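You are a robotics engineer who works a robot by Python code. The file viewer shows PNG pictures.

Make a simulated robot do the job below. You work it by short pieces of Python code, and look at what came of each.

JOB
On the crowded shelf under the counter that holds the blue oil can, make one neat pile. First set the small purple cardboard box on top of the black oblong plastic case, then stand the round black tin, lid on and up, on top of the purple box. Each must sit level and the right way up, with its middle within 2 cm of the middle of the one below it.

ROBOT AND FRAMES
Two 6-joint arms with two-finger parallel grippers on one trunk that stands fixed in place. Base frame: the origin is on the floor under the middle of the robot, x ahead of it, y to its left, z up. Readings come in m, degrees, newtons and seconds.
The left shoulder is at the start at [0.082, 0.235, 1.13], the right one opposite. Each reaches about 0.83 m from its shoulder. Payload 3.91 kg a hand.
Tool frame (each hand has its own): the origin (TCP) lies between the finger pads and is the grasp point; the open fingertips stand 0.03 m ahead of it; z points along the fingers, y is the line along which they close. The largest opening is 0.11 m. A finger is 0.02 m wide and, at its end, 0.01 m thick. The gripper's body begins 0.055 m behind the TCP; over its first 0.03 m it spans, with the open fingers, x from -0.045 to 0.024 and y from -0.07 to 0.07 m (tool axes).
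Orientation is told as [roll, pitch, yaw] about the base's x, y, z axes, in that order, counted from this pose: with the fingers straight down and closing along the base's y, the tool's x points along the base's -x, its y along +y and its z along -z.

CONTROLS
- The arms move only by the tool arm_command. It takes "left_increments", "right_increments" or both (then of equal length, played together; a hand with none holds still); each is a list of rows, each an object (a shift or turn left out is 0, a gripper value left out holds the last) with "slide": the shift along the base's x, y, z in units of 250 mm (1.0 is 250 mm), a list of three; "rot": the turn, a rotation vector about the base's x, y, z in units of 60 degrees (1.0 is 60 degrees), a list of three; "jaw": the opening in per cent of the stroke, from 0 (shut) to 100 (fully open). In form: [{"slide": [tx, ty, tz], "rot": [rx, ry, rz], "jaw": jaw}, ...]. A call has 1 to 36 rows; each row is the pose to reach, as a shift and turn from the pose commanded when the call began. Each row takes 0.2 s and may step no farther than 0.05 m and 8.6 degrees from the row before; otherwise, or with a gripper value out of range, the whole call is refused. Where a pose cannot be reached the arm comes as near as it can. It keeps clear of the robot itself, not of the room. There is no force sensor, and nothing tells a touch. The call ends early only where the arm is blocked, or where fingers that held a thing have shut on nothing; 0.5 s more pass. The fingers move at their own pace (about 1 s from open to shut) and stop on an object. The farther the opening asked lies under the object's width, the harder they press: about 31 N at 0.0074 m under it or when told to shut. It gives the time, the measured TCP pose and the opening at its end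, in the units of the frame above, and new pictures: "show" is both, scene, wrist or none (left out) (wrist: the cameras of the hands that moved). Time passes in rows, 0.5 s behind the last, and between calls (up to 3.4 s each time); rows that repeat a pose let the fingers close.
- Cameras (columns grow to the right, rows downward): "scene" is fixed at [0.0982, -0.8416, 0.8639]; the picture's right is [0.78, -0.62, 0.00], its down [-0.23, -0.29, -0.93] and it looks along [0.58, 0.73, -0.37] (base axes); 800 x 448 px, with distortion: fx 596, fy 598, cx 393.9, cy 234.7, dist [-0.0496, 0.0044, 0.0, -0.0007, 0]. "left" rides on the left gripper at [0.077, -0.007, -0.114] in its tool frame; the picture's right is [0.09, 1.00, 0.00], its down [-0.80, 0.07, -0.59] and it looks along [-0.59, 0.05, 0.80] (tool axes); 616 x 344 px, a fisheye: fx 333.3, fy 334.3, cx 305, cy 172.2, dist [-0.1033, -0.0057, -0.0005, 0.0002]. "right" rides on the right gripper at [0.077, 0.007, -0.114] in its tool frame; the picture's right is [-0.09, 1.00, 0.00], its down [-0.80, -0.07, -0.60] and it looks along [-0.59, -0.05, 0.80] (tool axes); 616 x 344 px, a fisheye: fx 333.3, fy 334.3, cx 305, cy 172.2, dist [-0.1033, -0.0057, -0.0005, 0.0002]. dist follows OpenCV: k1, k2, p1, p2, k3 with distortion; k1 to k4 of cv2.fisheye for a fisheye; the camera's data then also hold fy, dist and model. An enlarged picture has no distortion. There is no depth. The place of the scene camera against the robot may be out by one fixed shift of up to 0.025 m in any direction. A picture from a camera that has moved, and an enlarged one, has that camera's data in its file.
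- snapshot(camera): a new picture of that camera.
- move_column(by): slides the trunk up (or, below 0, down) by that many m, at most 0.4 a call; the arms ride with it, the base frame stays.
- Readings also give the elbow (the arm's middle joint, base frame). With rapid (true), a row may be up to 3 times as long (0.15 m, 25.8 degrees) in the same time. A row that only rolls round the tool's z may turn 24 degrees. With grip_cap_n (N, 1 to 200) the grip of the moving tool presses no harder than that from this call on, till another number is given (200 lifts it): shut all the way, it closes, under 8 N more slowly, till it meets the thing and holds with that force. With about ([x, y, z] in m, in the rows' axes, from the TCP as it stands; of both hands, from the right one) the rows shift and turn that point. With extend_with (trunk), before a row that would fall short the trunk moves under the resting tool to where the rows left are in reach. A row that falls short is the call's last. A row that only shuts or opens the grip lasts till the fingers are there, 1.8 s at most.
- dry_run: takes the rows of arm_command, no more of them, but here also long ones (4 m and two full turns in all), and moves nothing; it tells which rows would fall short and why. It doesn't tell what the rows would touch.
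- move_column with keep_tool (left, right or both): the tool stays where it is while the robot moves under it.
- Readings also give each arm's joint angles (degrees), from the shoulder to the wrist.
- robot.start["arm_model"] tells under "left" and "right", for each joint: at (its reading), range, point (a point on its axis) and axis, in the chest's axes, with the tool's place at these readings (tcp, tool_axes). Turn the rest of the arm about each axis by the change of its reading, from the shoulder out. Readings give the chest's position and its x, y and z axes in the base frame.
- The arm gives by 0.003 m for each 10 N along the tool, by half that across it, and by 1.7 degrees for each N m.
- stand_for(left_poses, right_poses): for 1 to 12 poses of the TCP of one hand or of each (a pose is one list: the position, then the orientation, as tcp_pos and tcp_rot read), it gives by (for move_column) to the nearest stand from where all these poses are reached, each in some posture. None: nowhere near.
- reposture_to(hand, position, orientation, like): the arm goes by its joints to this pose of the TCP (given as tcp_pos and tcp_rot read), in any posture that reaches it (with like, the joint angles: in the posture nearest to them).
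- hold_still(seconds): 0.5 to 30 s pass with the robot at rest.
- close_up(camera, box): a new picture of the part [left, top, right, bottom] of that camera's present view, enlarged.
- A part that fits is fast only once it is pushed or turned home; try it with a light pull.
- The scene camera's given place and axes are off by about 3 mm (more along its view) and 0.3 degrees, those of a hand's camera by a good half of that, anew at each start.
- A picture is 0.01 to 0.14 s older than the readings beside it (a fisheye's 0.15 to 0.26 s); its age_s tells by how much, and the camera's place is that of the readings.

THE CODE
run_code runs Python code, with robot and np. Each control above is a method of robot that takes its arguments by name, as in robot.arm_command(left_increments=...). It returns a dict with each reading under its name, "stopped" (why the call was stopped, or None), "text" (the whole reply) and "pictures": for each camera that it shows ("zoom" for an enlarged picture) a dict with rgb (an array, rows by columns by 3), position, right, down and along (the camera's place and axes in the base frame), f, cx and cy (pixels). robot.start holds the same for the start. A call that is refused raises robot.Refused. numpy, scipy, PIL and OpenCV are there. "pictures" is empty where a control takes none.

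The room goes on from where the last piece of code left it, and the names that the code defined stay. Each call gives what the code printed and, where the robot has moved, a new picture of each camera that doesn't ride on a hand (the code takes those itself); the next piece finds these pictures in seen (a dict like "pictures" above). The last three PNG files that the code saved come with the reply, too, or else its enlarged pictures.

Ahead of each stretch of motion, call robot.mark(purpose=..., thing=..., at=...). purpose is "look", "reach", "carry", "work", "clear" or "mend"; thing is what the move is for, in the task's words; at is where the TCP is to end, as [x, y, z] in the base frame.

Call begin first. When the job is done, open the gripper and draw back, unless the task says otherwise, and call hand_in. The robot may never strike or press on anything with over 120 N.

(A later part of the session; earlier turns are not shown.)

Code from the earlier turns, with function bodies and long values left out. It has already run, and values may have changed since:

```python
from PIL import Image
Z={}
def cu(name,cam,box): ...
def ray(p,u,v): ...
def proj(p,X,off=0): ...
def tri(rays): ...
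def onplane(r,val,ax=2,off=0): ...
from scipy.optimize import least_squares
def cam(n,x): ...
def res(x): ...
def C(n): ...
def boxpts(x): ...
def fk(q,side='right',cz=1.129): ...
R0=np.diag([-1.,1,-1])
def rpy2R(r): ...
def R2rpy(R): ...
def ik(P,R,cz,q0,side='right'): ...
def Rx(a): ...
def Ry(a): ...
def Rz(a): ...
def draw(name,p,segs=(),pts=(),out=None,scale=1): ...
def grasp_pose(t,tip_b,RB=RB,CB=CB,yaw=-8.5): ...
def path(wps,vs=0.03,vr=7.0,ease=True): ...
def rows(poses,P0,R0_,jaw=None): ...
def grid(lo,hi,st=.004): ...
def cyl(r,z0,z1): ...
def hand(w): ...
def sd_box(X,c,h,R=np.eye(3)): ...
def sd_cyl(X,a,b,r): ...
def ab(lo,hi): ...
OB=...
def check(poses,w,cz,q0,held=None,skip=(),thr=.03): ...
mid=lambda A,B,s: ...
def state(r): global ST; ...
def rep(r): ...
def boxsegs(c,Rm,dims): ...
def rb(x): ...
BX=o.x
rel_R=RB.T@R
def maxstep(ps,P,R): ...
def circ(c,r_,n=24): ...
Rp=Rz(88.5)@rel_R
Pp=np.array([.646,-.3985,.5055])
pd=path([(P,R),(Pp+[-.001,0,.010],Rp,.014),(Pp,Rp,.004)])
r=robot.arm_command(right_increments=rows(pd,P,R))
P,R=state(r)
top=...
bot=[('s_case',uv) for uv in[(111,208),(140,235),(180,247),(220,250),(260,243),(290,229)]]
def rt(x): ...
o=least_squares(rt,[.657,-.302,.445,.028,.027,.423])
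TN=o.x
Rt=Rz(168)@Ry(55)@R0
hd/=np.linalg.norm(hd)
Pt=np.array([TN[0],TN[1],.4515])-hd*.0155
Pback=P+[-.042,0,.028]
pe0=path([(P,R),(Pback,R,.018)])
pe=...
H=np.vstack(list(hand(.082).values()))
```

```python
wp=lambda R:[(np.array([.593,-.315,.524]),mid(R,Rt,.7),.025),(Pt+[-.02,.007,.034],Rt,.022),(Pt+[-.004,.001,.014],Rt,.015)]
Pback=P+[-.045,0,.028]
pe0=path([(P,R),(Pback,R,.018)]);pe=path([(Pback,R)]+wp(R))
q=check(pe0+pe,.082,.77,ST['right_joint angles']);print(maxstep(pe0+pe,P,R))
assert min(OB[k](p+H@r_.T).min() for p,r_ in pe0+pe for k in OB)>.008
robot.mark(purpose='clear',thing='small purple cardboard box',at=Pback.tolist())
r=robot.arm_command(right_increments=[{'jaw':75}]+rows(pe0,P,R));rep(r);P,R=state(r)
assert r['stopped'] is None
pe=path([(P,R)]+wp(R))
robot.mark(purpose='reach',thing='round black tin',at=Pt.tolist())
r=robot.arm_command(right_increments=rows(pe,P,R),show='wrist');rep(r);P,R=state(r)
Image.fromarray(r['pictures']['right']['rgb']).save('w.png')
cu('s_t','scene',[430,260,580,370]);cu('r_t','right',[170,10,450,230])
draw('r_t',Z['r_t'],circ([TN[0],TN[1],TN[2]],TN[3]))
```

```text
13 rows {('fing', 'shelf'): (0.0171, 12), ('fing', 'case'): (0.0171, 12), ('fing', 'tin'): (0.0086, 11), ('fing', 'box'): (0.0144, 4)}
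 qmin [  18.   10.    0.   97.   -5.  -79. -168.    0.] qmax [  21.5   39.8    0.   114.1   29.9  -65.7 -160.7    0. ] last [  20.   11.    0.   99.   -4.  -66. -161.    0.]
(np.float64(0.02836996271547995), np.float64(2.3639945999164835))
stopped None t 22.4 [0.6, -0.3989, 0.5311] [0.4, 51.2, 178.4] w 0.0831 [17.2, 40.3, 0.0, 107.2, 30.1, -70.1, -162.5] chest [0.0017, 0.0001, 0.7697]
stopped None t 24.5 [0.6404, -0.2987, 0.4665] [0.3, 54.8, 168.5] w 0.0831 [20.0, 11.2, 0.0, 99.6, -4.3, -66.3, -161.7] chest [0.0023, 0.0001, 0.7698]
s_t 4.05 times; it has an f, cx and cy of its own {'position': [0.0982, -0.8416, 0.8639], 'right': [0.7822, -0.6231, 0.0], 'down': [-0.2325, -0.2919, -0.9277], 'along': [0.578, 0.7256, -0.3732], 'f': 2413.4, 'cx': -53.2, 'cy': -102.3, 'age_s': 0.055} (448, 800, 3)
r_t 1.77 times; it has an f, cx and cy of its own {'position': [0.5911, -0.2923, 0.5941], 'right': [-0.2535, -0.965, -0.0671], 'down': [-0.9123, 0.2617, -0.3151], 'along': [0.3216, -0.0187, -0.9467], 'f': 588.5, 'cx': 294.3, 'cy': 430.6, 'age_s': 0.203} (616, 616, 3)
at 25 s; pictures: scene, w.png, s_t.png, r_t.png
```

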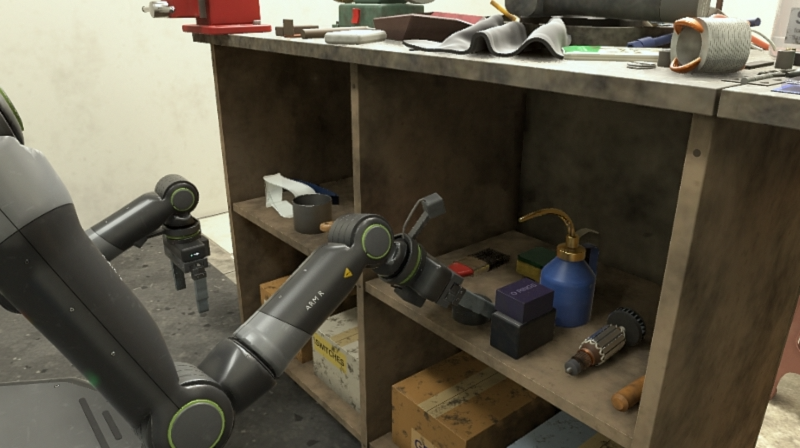

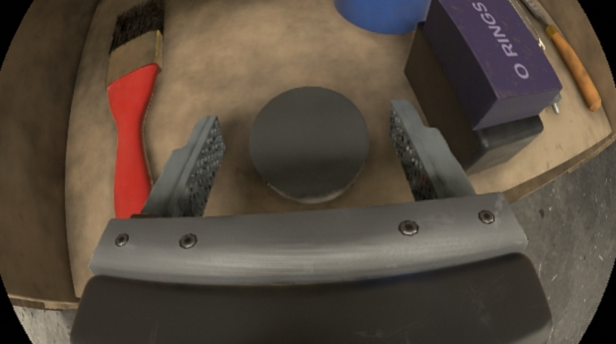

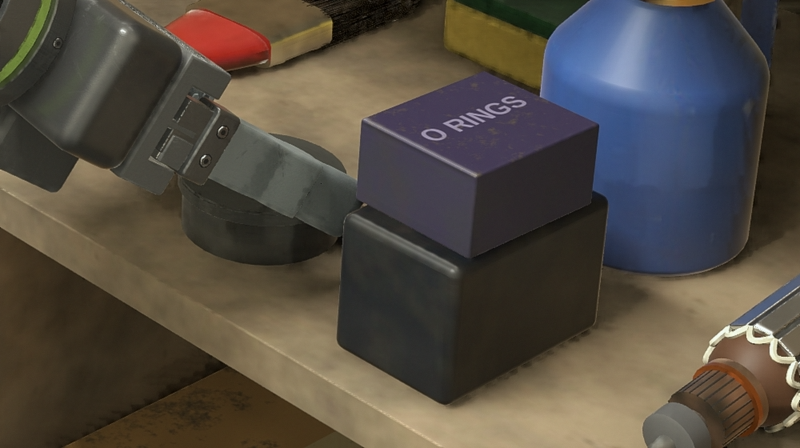

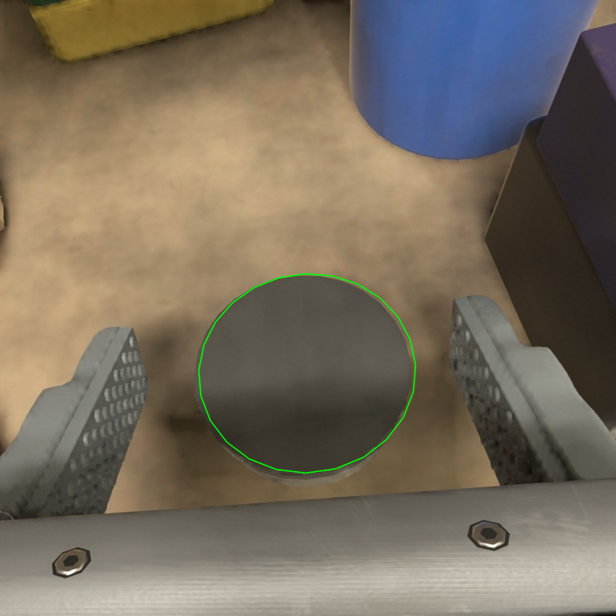

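```python
Pt2=Pt+[-.0003,.0007,0]
pf=path([(P,R),(Pt2,Rt,.008)])
rw=rows(pf,P,R);rw.append(dict(rw[-1],jaw=0))
robot.mark(purpose='reach',thing='round black tin',at=Pt2.tolist())
r=robot.arm_command(right_increments=rw,grip_cap_n=15);rep(r);P,R=state(r)
cu('s_t2','scene',[430,260,580,370]);cu('r_t2','right',[170,10,450,230]);cu('r_t3','right',[400,0,600,180])
```

```text
stopped None t 27.0 [0.6436, -0.2996, 0.452] [0.0, 55.0, 167.8] w 0.0604 [19.7, 10.7, 0.0, 97.1, -5.1, -63.4, -161.1] chest [0.0023, 0.0001, 0.7698]
s_t2 4.05 times; it has an f, cx and cy of its own {'position': [0.0982, -0.8416, 0.8639], 'right': [0.7822, -0.6231, 0.0], 'down': [-0.2325, -0.2919, -0.9277], 'along': [0.578, 0.7256, -0.3732], 'f': 2413.4, 'cx': -53.2, 'cy': -102.3, 'age_s': 0.05} (448, 800, 3)
r_t2 1.77 times; it has an f, cx and cy of its own {'position': [0.5937, -0.2944, 0.5798], 'right': [-0.2588, -0.9633, -0.0723], 'down': [-0.9104, 0.2683, -0.3149], 'along': [0.3228, -0.0157, -0.9464], 'f': 588.5, 'cx': 294.3, 'cy': 430.6, 'age_s': 0.231} (616, 616, 3)
r_t3 0.85 times; it has an f, cx and cy of its own {'position': [0.5937, -0.2944, 0.5798], 'right': [-0.2588, -0.9633, -0.0723], 'down': [-0.9104, 0.2683, -0.3149], 'along': [0.3228, -0.0157, -0.9464], 'f': 281.9, 'cx': 11.2, 'cy': 604.5, 'age_s': 0.231} (616, 616, 3)
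at 27 s; pictures: scene, s_t2.png, r_t2.png, r_t3.png
```

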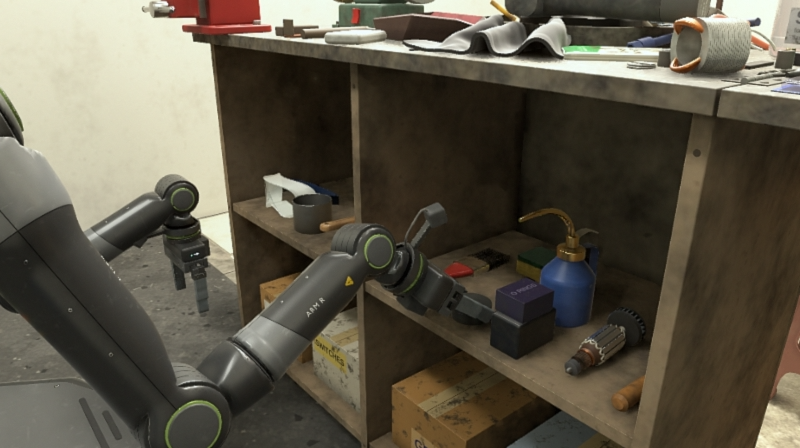

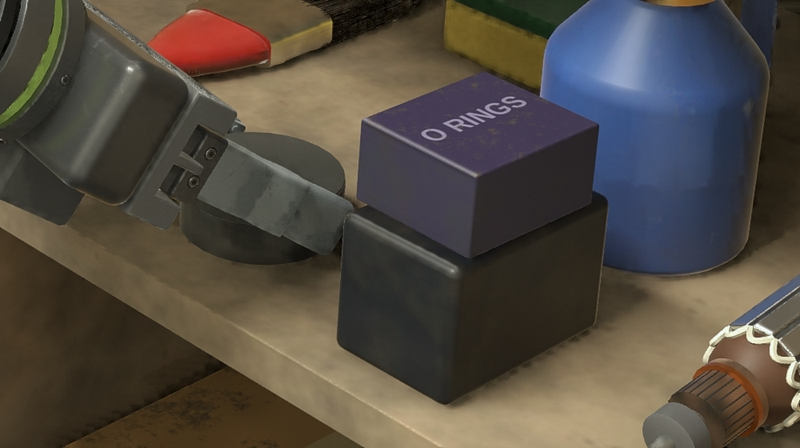

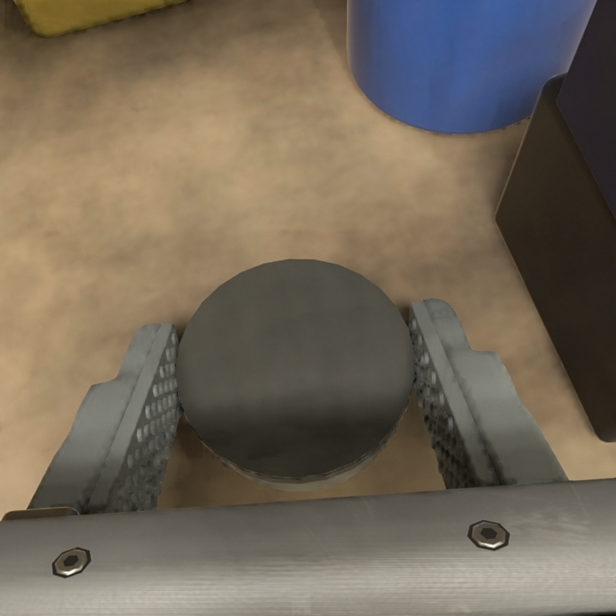

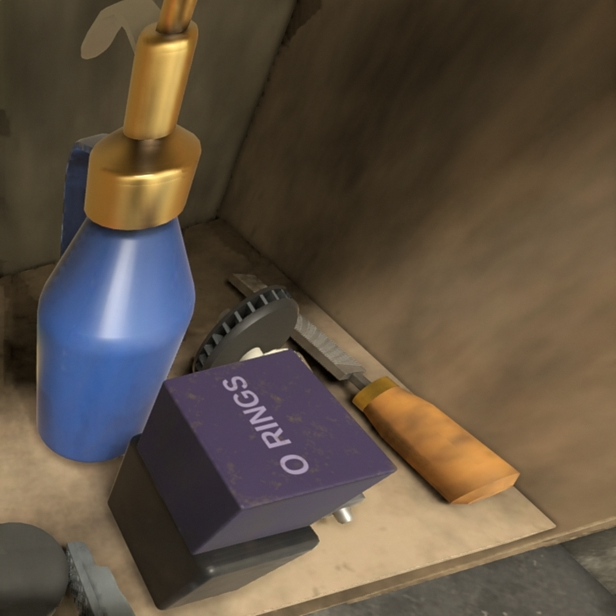

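```python
cs=[tri([ray(C('s_t2'),*a),ray(Z['r_t3'],*b)]) for a,b in[((361,119),(242,508)),((477,174),(397,468)),((600,124),(293,349)),((486,70),(163,383))]]
for c in cs:print(c)
BT=np.mean([c[0] for c in cs],0);print(BT)
tin_rel=np.array([TN[0],TN[1],.423])-P;print(tin_rel)
Pq=np.array([BT[0]+.0005,BT[1]-.001,BT[2]])-tin_rel;print(Pq)
robot.mark(purpose='carry',thing='round black tin',at=Pq.tolist())
pg=path([(P,R),(P+[0,0,.018],R,.01)])
r=robot.arm_command(right_increments=rows(pg,P,R));rep(r);P,R=state(r)
cu('s_t4','scene',[430,260,530,340]);cu('r_t4','right',[170,10,450,230])
```

```text
(array([ 0.6293, -0.3706,  0.503 ]), [0.0006, 0.0006])
(array([ 0.6284, -0.4191,  0.5034]), [0.0004, 0.0004])
(array([ 0.6861, -0.4216,  0.5031]), [0.0004, 0.0004])
(array([ 0.6882, -0.3726,  0.5026]), [0.0003, 0.0003])
[ 0.658 -0.396  0.503]
[ 0.0158 -0.0034 -0.029 ]
[ 0.6427 -0.3936  0.532 ]
stopped None t 28.0 [0.6441, -0.2982, 0.4713] [-0.1, 54.9, 167.7] w 0.0614 [21.0, 11.3, 0.0, 99.1, -4.3, -66.8, -161.2] chest [0.0023, 0.0001, 0.7698]
s_t4 5.59 times; it has an f, cx and cy of its own {'position': [0.0982, -0.8416, 0.8639], 'right': [0.7822, -0.6231, 0.0], 'down': [-0.2325, -0.2919, -0.9277], 'along': [0.578, 0.7256, -0.3732], 'f': 3330.2, 'cx': -83.0, 'cy': -141.2, 'age_s': 0.084} (448, 800, 3)
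r_t4 1.77 times; it has an f, cx and cy of its own {'position': [0.5945, -0.294, 0.5985], 'right': [-0.2589, -0.963, -0.0751], 'down': [-0.9086, 0.2692, -0.3193], 'along': [0.3277, -0.0144, -0.9446], 'f': 588.5, 'cx': 294.3, 'cy': 430.6, 'age_s': 0.225} (616, 616, 3)
at 29 s; pictures: scene, s_t4.png, r_t4.png
```

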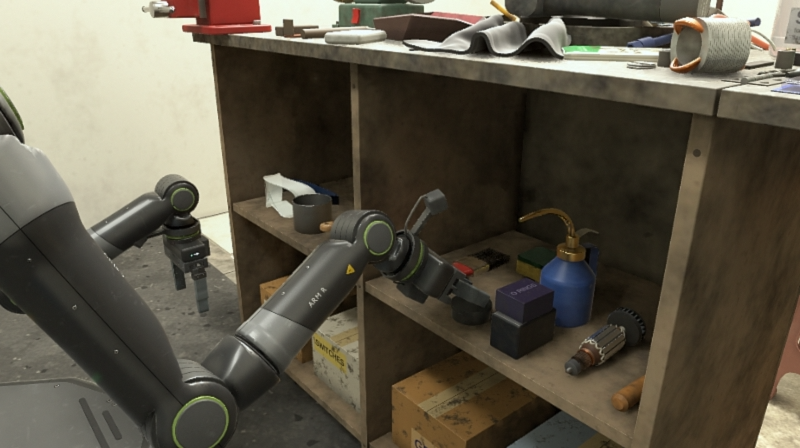

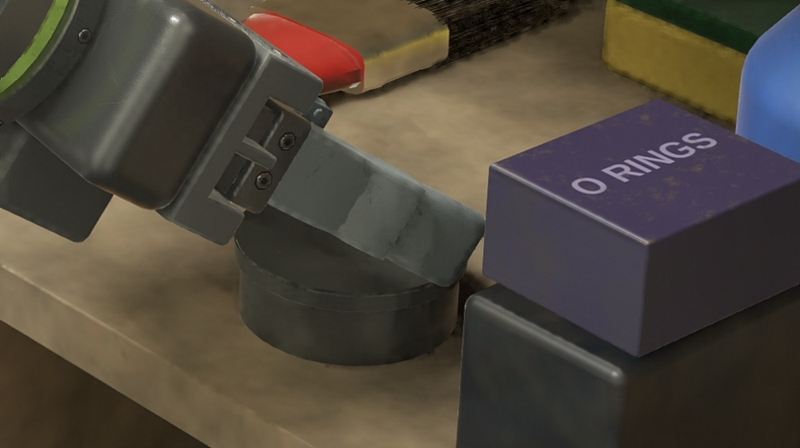

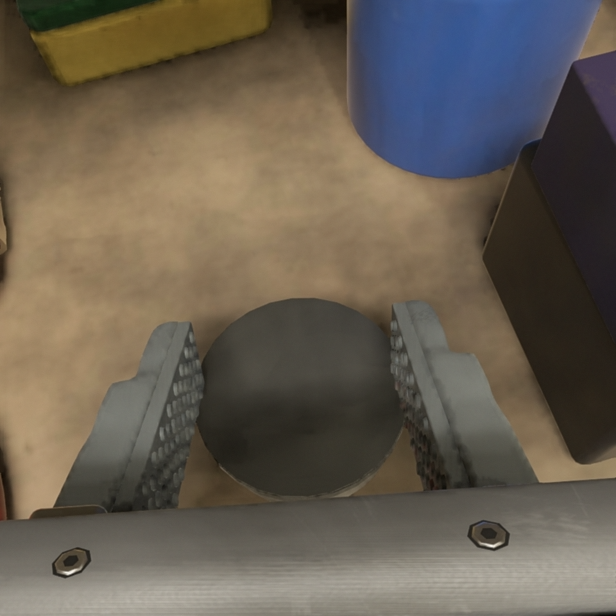

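```python
print(r['text'])
r2=robot.snapshot(camera='right');print(r2['text']);print([k for k in r2])
Image.fromarray(r2['pictures']['right']['rgb']).save('w.png')
cu('s_t5','scene',[430,260,530,340]);cu('r_t5','right',[170,10,450,230])
draw('r_t5',Z['r_t5'],circ([TN[0],TN[1],TN[2]],TN[3]))
```

```text
time_s: 28.0
left_tcp_pos: [0.4236, 0.2343, 0.3333]
left_tcp_rot: [0.1, 0.1, 0.0]
left_width: 0.1099
left_joint angles: [7.9, 2.2, 0.0, 106.0, 2.4, -113.6, 2.6]
left_elbow: [0.148, 0.2449, 0.4259]
right_tcp_pos: [0.6441, -0.2982, 0.4713]
right_tcp_rot: [-0.1, 54.9, 167.7]
right_width: 0.0614
right_joint angles: [21.0, 11.3, 0.0, 99.1, -4.3, -66.8, -161.2]
right_elbow: [0.23, -0.2959, 0.4578]
right joints allow a turn about the tool's z of: [330.0, -10.0]
trunk travel left (down, up): [-0.265, 0.675]
chest position: [0.0023, 0.0001, 0.7698]
chest axes: [[1.0, 0.0, -0.0034], [0.0, 1.0, 0.0003], [0.0034, -0.0003, 1.0]]
taken
['stopped', 'text', 'taken', 'pictures']
s_t5 5.59 times; it has an f, cx and cy of its own {'position': [0.0982, -0.8416, 0.8639], 'right': [0.7822, -0.6231, 0.0], 'down': [-0.2325, -0.2919, -0.9277], 'along': [0.578, 0.7256, -0.3732], 'f': 3330.2, 'cx': -83.0, 'cy': -141.2, 'age_s': 0.079} (448, 800, 3)
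r_t5 1.77 times; it has an f, cx and cy of its own {'position': [0.5941, -0.2942, 0.5994], 'right': [-0.2586, -0.9632, -0.0738], 'down': [-0.9091, 0.2685, -0.3186], 'along': [0.3267, -0.0153, -0.945], 'f': 588.5, 'cx': 294.3, 'cy': 430.6, 'age_s': 0.227} (616, 616, 3)
at 31 s; pictures: w.png, s_t5.png, r_t5.png
```

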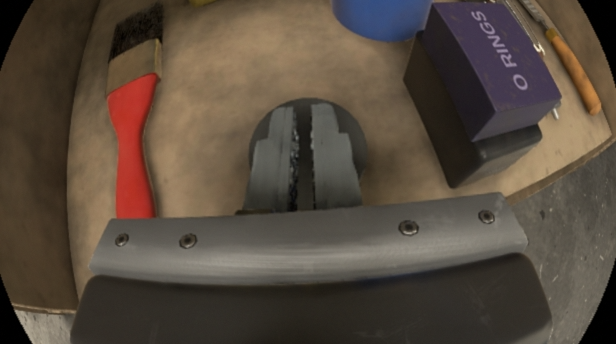

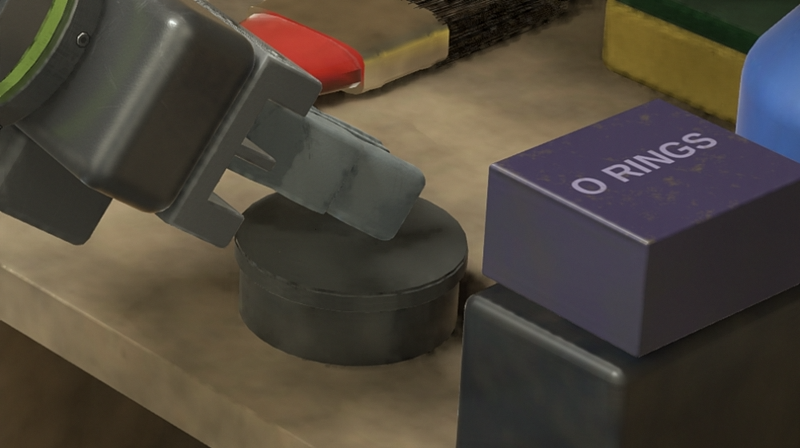

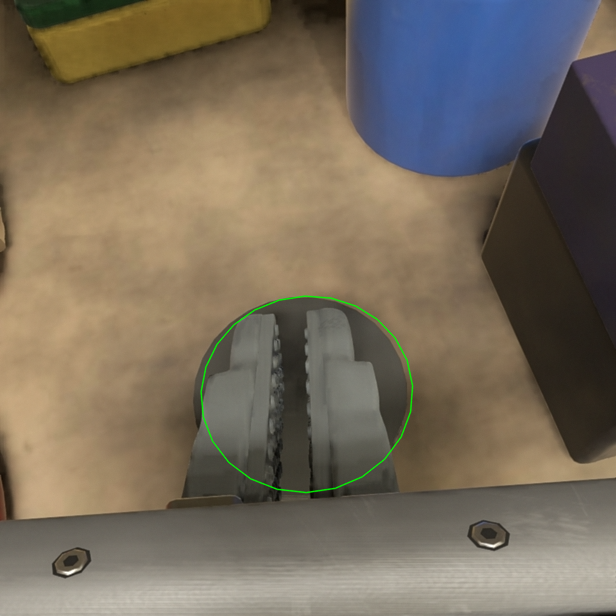

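```python
Pt3=np.array([P[0]+.0005,P[1],.4515])
robot.mark(purpose='mend',thing='round black tin',at=Pt3.tolist())
pf=path([(P,R),(Pt3,R,.009)])
r=robot.arm_command(right_increments=[{'jaw':70}]+rows(pf,P,R),grip_cap_n=200);rep(r);P,R=state(r)
cu('r_t6','right',[170,10,450,230])
assert r['stopped'] is None and r['right_width']>.07
r=robot.arm_command(right_increments=[{'jaw':0}]);rep(r);P,R=state(r)
cu('s_t7','scene',[430,260,530,340]);cu('r_t7','right',[170,10,450,230])
```

```text
stopped None t 32.9 [0.645, -0.2992, 0.4525] [-0.1, 55.0, 167.7] w 0.0772 [19.7, 10.7, 0.0, 96.9, -5.1, -63.2, -161.0] chest [0.0023, 0.0001, 0.7698]
r_t6 1.77 times; it has an f, cx and cy of its own {'position': [0.5946, -0.2949, 0.5794], 'right': [-0.2583, -0.9633, -0.0731], 'down': [-0.9104, 0.268, -0.3152], 'along': [0.3233, -0.0149, -0.9462], 'f': 588.5, 'cx': 294.3, 'cy': 430.6, 'age_s': 0.221} (616, 616, 3)
stopped None t 34.2 [0.645, -0.2989, 0.4526] [0.1, 55.2, 167.9] w 0.0603 [19.6, 10.5, 0.0, 96.9, -5.3, -62.8, -161.0] chest [0.0021, 0.0003, 0.7698]
s_t7 5.59 times; it has an f, cx and cy of its own {'position': [0.0982, -0.8416, 0.8639], 'right': [0.7822, -0.6231, 0.0], 'down': [-0.2325, -0.2919, -0.9277], 'along': [0.578, 0.7256, -0.3732], 'f': 3330.2, 'cx': -83.0, 'cy': -141.2, 'age_s': 0.079} (448, 800, 3)
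r_t7 1.77 times; it has an f, cx and cy of its own {'position': [0.5943, -0.2938, 0.579], 'right': [-0.2582, -0.9634, -0.0716], 'down': [-0.9085, 0.2674, -0.3212], 'along': [0.3287, -0.0179, -0.9443], 'f': 588.5, 'cx': 294.3, 'cy': 430.6, 'age_s': 0.227} (616, 616, 3)
at 34 s; pictures: scene, r_t6.png, s_t7.png, r_t7.png
```

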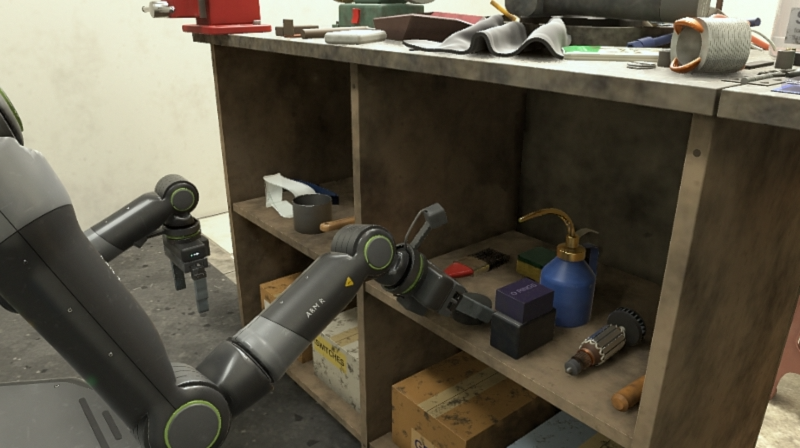

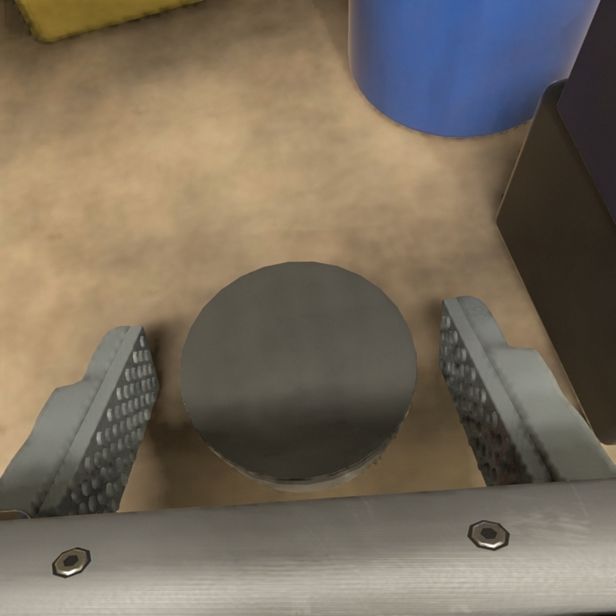

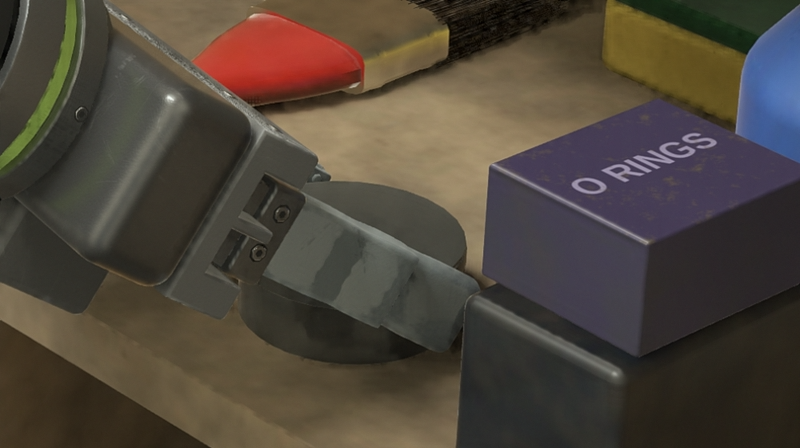

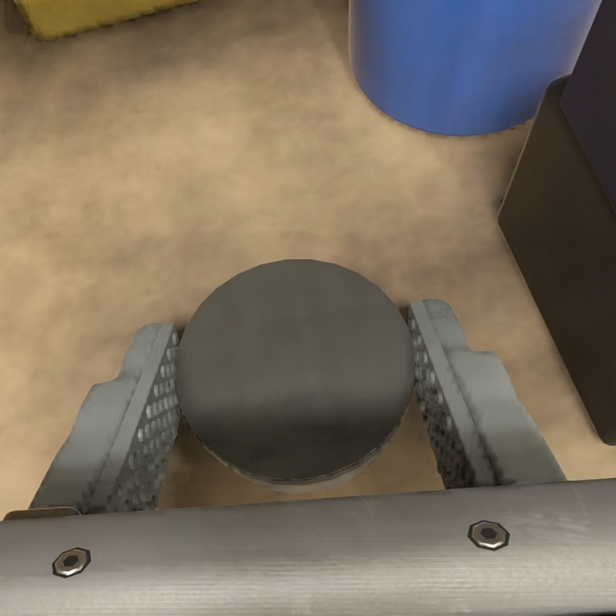

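```python
Pgt=P.copy();Rgt=R.copy()
tin_rel=np.array([.6602,-.3022,.423])-P
Pq=np.array([BT[0]+.0005,BT[1]-.001,BT[2]])-tin_rel;print(Pq)
robot.mark(purpose='carry',thing='round black tin',at=Pq.tolist())
pg=path([(P,R),(P+[0,0,.010],R,.005)])
r=robot.arm_command(right_increments=rows(pg,P,R));rep(r);P,R=state(r)
cu('s_t8','scene',[430,260,530,340]);cu('r_t8','right',[170,10,450,230])
```

```text
[ 0.6433 -0.3937  0.5326]
stopped None t 35.3 [0.6449, -0.2988, 0.4602] [0.2, 55.2, 168.0] w 0.0603 [20.2, 10.8, 0.0, 98.0, -5.1, -64.5, -161.2] chest [0.0024, 0.0001, 0.7697]
s_t8 5.59 times; it has an f, cx and cy of its own {'position': [0.0982, -0.8416, 0.8639], 'right': [0.7822, -0.6231, 0.0], 'down': [-0.2325, -0.2919, -0.9277], 'along': [0.578, 0.7256, -0.3732], 'f': 3330.2, 'cx': -83.0, 'cy': -141.2, 'age_s': 0.108} (448, 800, 3)
r_t8 1.77 times; it has an f, cx and cy of its own {'position': [0.595, -0.2927, 0.5887], 'right': [-0.2599, -0.9631, -0.0694], 'down': [-0.9091, 0.2683, -0.3189], 'along': [0.3258, -0.0198, -0.9453], 'f': 588.5, 'cx': 294.3, 'cy': 430.6, 'age_s': 0.223} (616, 616, 3)
at 35 s; pictures: scene, s_t8.png, r_t8.png
```

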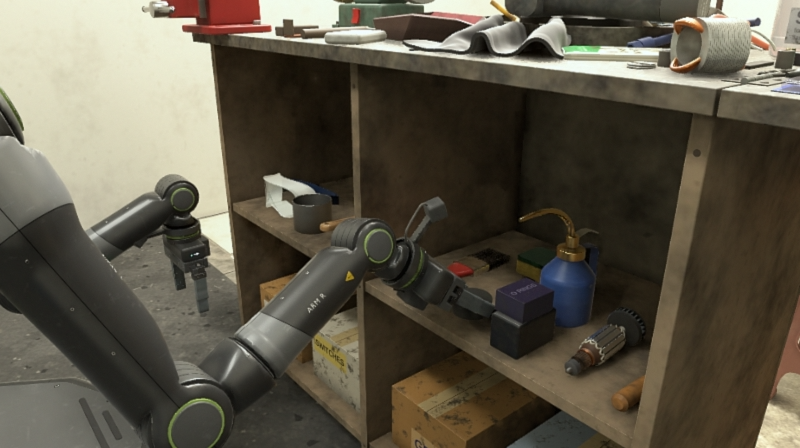

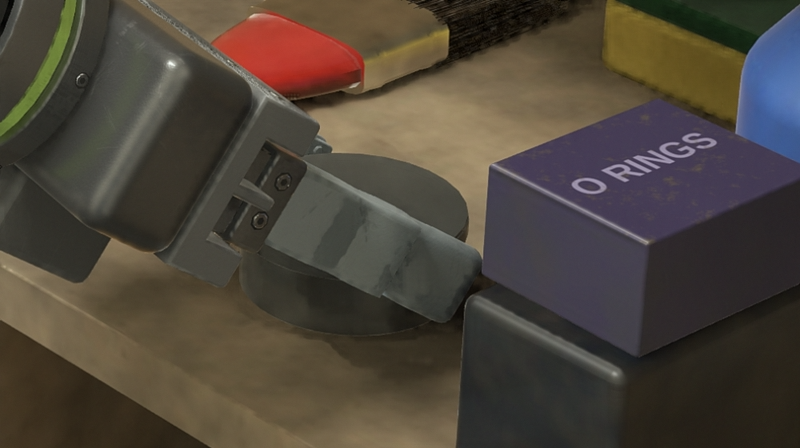

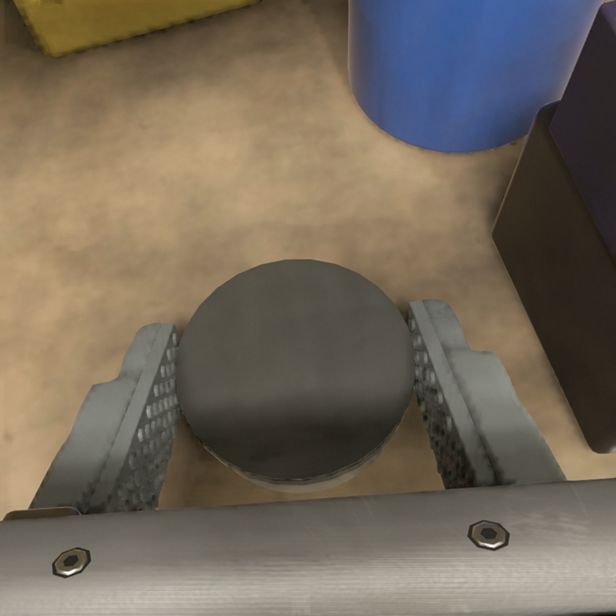

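```python
a=np.linspace(0,2*np.pi,40)
heldt=np.array([tin_rel+[.0303*np.cos(x),.0303*np.sin(x),z] for x in a for z in(0,.01,.021)])@R
ph=path([(P,R),(np.array([.640,-.305,.538]),R,.02),(np.array([.638,-.345,.549]),R,.018),(Pq+[-.001,0,.011],R,.015),(Pq+[0,0,.0005],R,.004)])
q=check(ph,.0605,.77,ST['right_joint angles'],heldt,skip=('tin',));print(maxstep(ph,P,R))
H=np.vstack(list(hand(.0605).values())+[heldt])
cl=[round(float(min(OB[k](p+H@r_.T).min() for k in('box','case','spout','can','top'))),4) for p,r_ in ph];print(cl)
cu('r_t9','right',[170,10,450,230])
assert min(cl[:-4])>.007
r=robot.arm_command(right_increments=rows(ph,P,R));rep(r);P,R=state(r)
cu('s_q','scene',[470,240,580,365]);cu('r_q','right',[150,10,470,250]);cu('s_q2','scene',[440,140,660,380])
```

```text
14 rows {('fing', 'shelf'): (0.0251, 0), ('fing', 'case'): (0.0274, 0), ('fing', 'box'): (0.0066, 13), ('body', 'spout'): (0.0228, 10), ('held', 'shelf'): (0.0209, 0), ('held', 'box'): (0.001, 13)}
 qmin [  21.   11.    0.   99.   -4.  -78. -161.    0.] qmax [  25.7   31.4    0.   106.1   14.   -66.6 -157.4    0. ] last [  23.   31.    0.  100.   13.  -70. -158.    0.]
(np.float64(0.024092186948408544), np.float64(3.5463077496584345e-15))
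[0.0274, 0.0272, 0.0264, 0.0263, 0.0254, 0.0193, 0.0168, 0.0165, 0.015, 0.013, 0.0107, 0.0075, 0.0033, 0.001]
r_t9 1.77 times; it has an f, cx and cy of its own {'position': [0.595, -0.2927, 0.5887], 'right': [-0.2599, -0.9631, -0.0694], 'down': [-0.9091, 0.2683, -0.3189], 'along': [0.3258, -0.0198, -0.9453], 'f': 588.5, 'cx': 294.3, 'cy': 430.6, 'age_s': 0.223} (616, 616, 3)
stopped None t 38.4 [0.6436, -0.3941, 0.5339] [0.3, 55.3, 168.0] w 0.0603 [23.2, 31.0, 0.0, 101.0, 13.4, -70.2, -157.5] chest [0.0023, -0.0003, 0.7698]
s_q 3.57 times; it has an f, cx and cy of its own {'position': [0.0982, -0.8416, 0.8639], 'right': [0.7822, -0.6231, 0.0], 'down': [-0.2325, -0.2919, -0.9277], 'along': [0.578, 0.7256, -0.3732], 'f': 2126.6, 'cx': -70.7, 'cy': -19.0, 'age_s': 0.09} (448, 800, 3)
r_q 1.49 times; it has an f, cx and cy of its own {'position': [0.5948, -0.3894, 0.6605], 'right': [-0.259, -0.9633, -0.0709], 'down': [-0.9079, 0.2678, -0.3224], 'along': [0.3296, -0.0191, -0.944], 'f': 496.5, 'cx': 295.1, 'cy': 398.0, 'age_s': 0.205} (616, 616, 3)
s_q2 1.85 times; it has an f, cx and cy of its own {'position': [0.0982, -0.8416, 0.8639], 'right': [0.7822, -0.6231, 0.0], 'down': [-0.2325, -0.2919, -0.9277], 'along': [0.578, 0.7256, -0.3732], 'f': 1101.8, 'cx': 107.8, 'cy': 176.5, 'age_s': 0.09} (448, 800, 3)
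at 38 s; pictures: scene, s_q.png, r_q.png, s_q2.png
```

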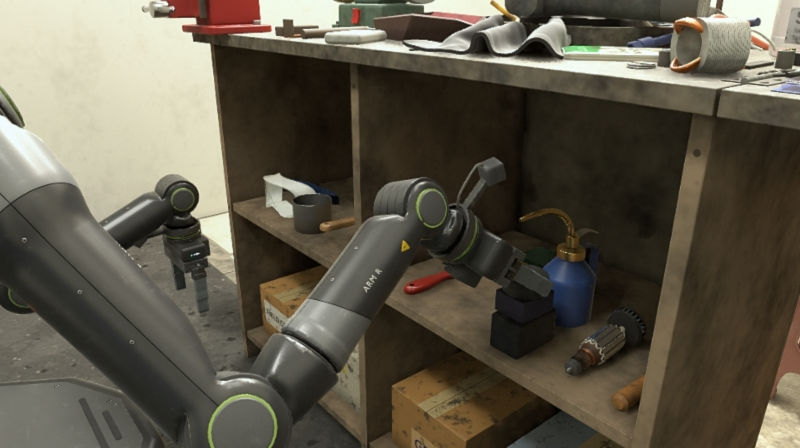

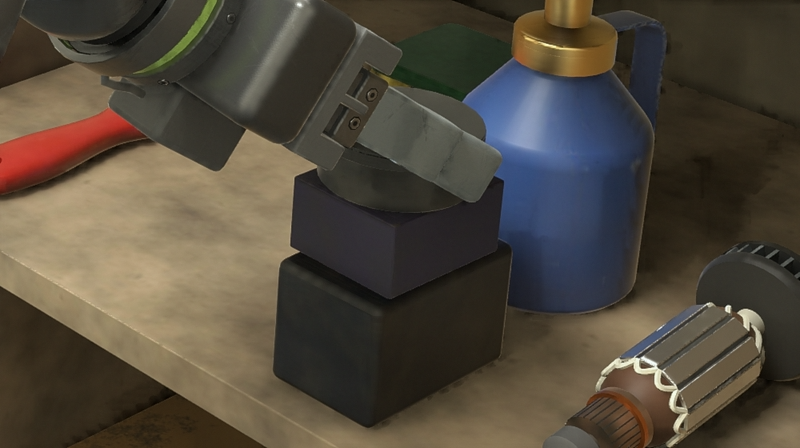

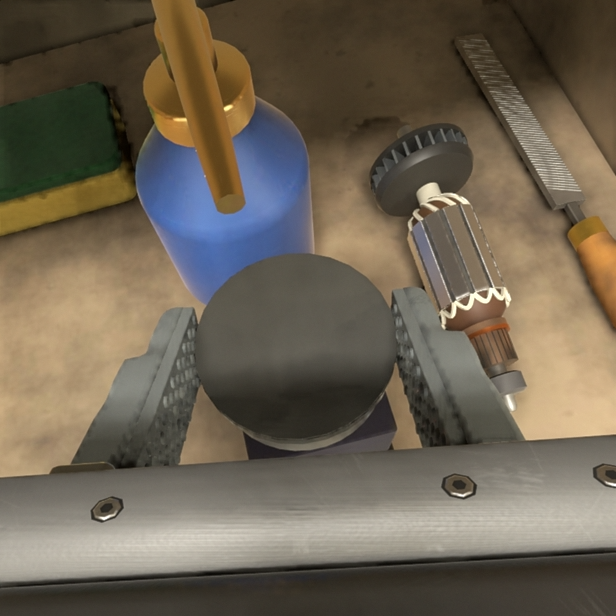

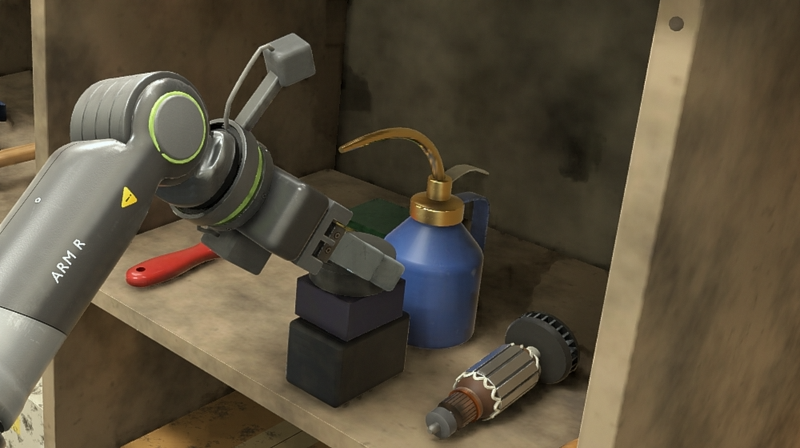

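```python
r=robot.arm_command(right_increments=[{'slide':[0,0,-.0015/.25]}]);rep(r);P,R=state(r)
Pend=P-hd*.12+[0,0,.045]
pk=path([(P,R),(P-R[:,2]*.04,R,.015),(Pend,R,.03)])
q=check(pk,.085,.77,ST['right_joint angles'],skip=('tin',))
robot.mark(purpose='clear',thing='round black tin',at=Pend.tolist())
r=robot.arm_command(right_increments=[{'jaw':80}]+rows(pk,P,R));rep(r);P,R=state(r)
cu('s_f','scene',[470,255,580,365]);cu('r_f','right',[170,0,450,180]);cu('s_f2','scene',[400,200,700,430])
```

```text
stopped None t 38.8 [0.6433, -0.394, 0.5337] [0.1, 55.5, 168.0] w 0.0603 [23.1, 31.0, 0.0, 101.1, 13.4, -69.9, -157.5] chest [0.0021, -0.0001, 0.7698]
7 rows {('fing', 'box'): (0.0185, 0), ('body', 'spout'): (0.0263, 0)}
 qmin [  13.   31.    0.  101.   14.  -86. -157.    0.] qmax [  23.2   39.     0.   128.7   16.9  -70.6 -146.2    0. ] last [  13.   39.    0.  129.   17.  -86. -146.    0.]
stopped None t 41.7 [0.5248, -0.3689, 0.5768] [-0.4, 55.1, 167.5] w 0.0881 [12.4, 39.2, 0.0, 129.2, 17.2, -85.9, -145.6] chest [0.002, -0.0004, 0.7698]
s_f 4.05 times; it has an f, cx and cy of its own {'position': [0.0982, -0.8416, 0.8639], 'right': [0.7822, -0.6231, 0.0], 'down': [-0.2325, -0.2919, -0.9277], 'along': [0.578, 0.7256, -0.3732], 'f': 2413.4, 'cx': -134.2, 'cy': -81.9, 'age_s': 0.09} (448, 800, 3)
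r_f 1.73 times; it has an f, cx and cy of its own {'position': [0.4757, -0.3639, 0.7044], 'right': [-0.2583, -0.9631, -0.0754], 'down': [-0.9093, 0.2688, -0.3177], 'along': [0.3262, -0.0136, -0.9452], 'f': 576.9, 'cx': 294.2, 'cy': 491.0, 'age_s': 0.204} (616, 616, 3)
s_f2 1.92 times; it has an f, cx and cy of its own {'position': [0.0982, -0.8416, 0.8639], 'right': [0.7822, -0.6231, 0.0], 'down': [-0.2325, -0.2919, -0.9277], 'along': [0.578, 0.7256, -0.3732], 'f': 1143.5, 'cx': 94.5, 'cy': 67.2, 'age_s': 0.09} (448, 800, 3)
at 42 s; pictures: scene, s_f.png, r_f.png, s_f2.png
```

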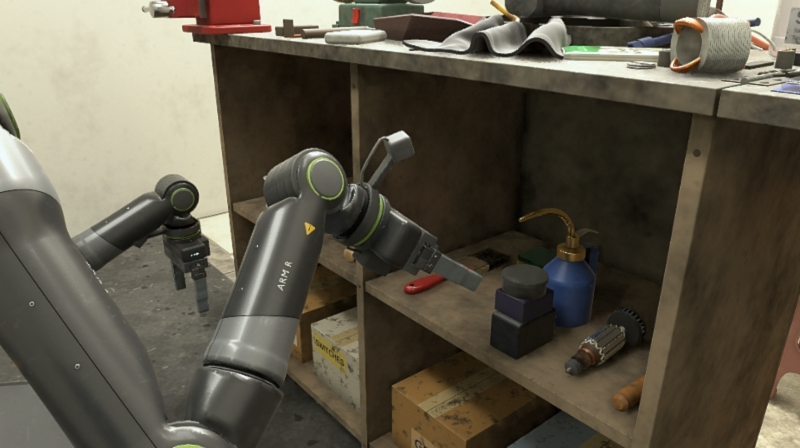

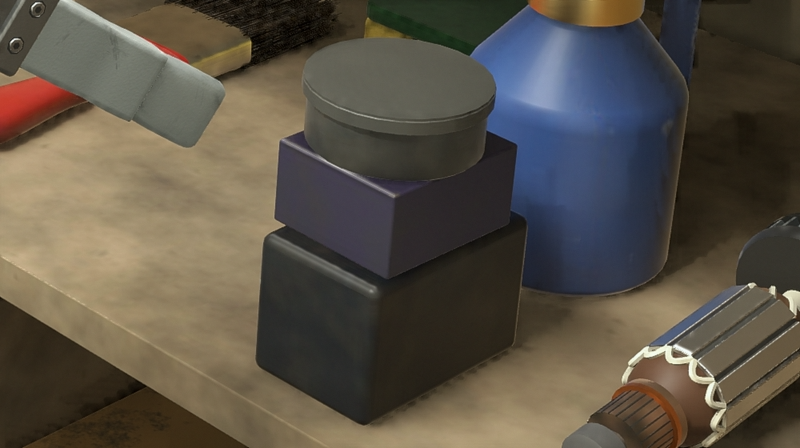

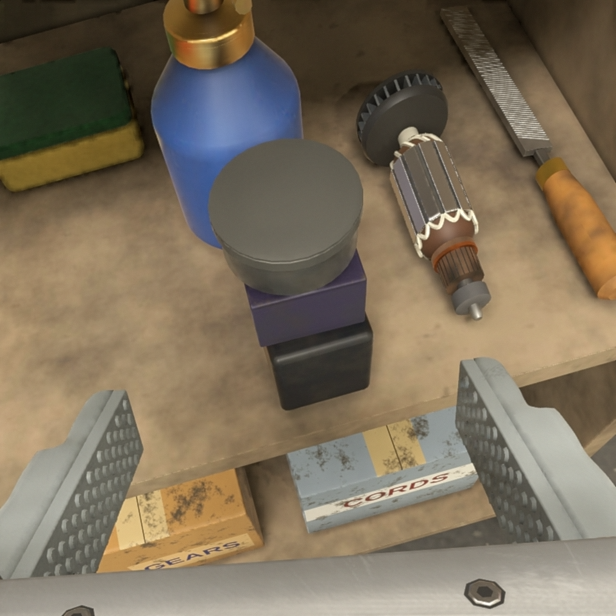

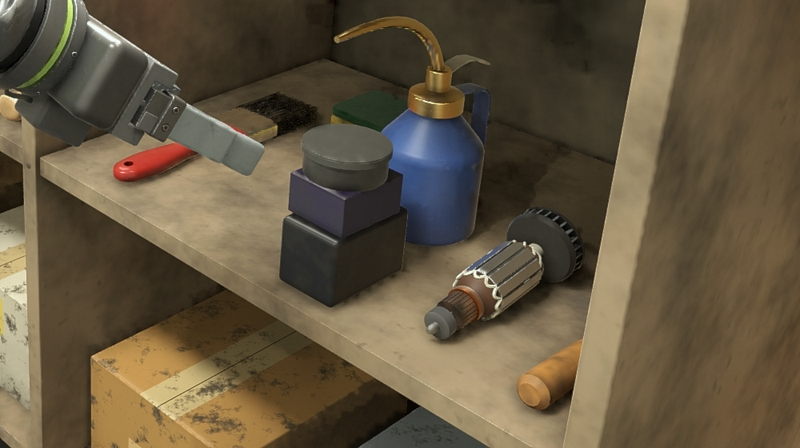

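```python
tc,e=tri([ray(C('s_f'),399,80),ray(Z['r_f'],286,201)]);print('tin top',tc,e)
bc=np.mean([onplane(ray(C('s_f'),*uv),.503) for uv in[(280,139),(518,144)]],0);print('box top',bc)
cc=np.mean([onplane(ray(C('s_f'),*uv),.472) for uv in[(264,236),(527,218)]],0);print('case top',cc)
print('tin-box',np.linalg.norm((tc-bc)[:2]),'box-case',np.linalg.norm((bc-cc)[:2]))
```

```text
tin top [ 0.6559 -0.3948  0.5249] [0.0001, 0.0001]
box top [ 0.657  -0.3961  0.503 ]
case top [ 0.6577 -0.3976  0.472 ]
tin-box 0.0016474576791008306 box-case 0.0017097244088810858
at 42 s; pictures: none, as the robot has not moved
```

Request:
hand_in()

```text
Handed in.
```

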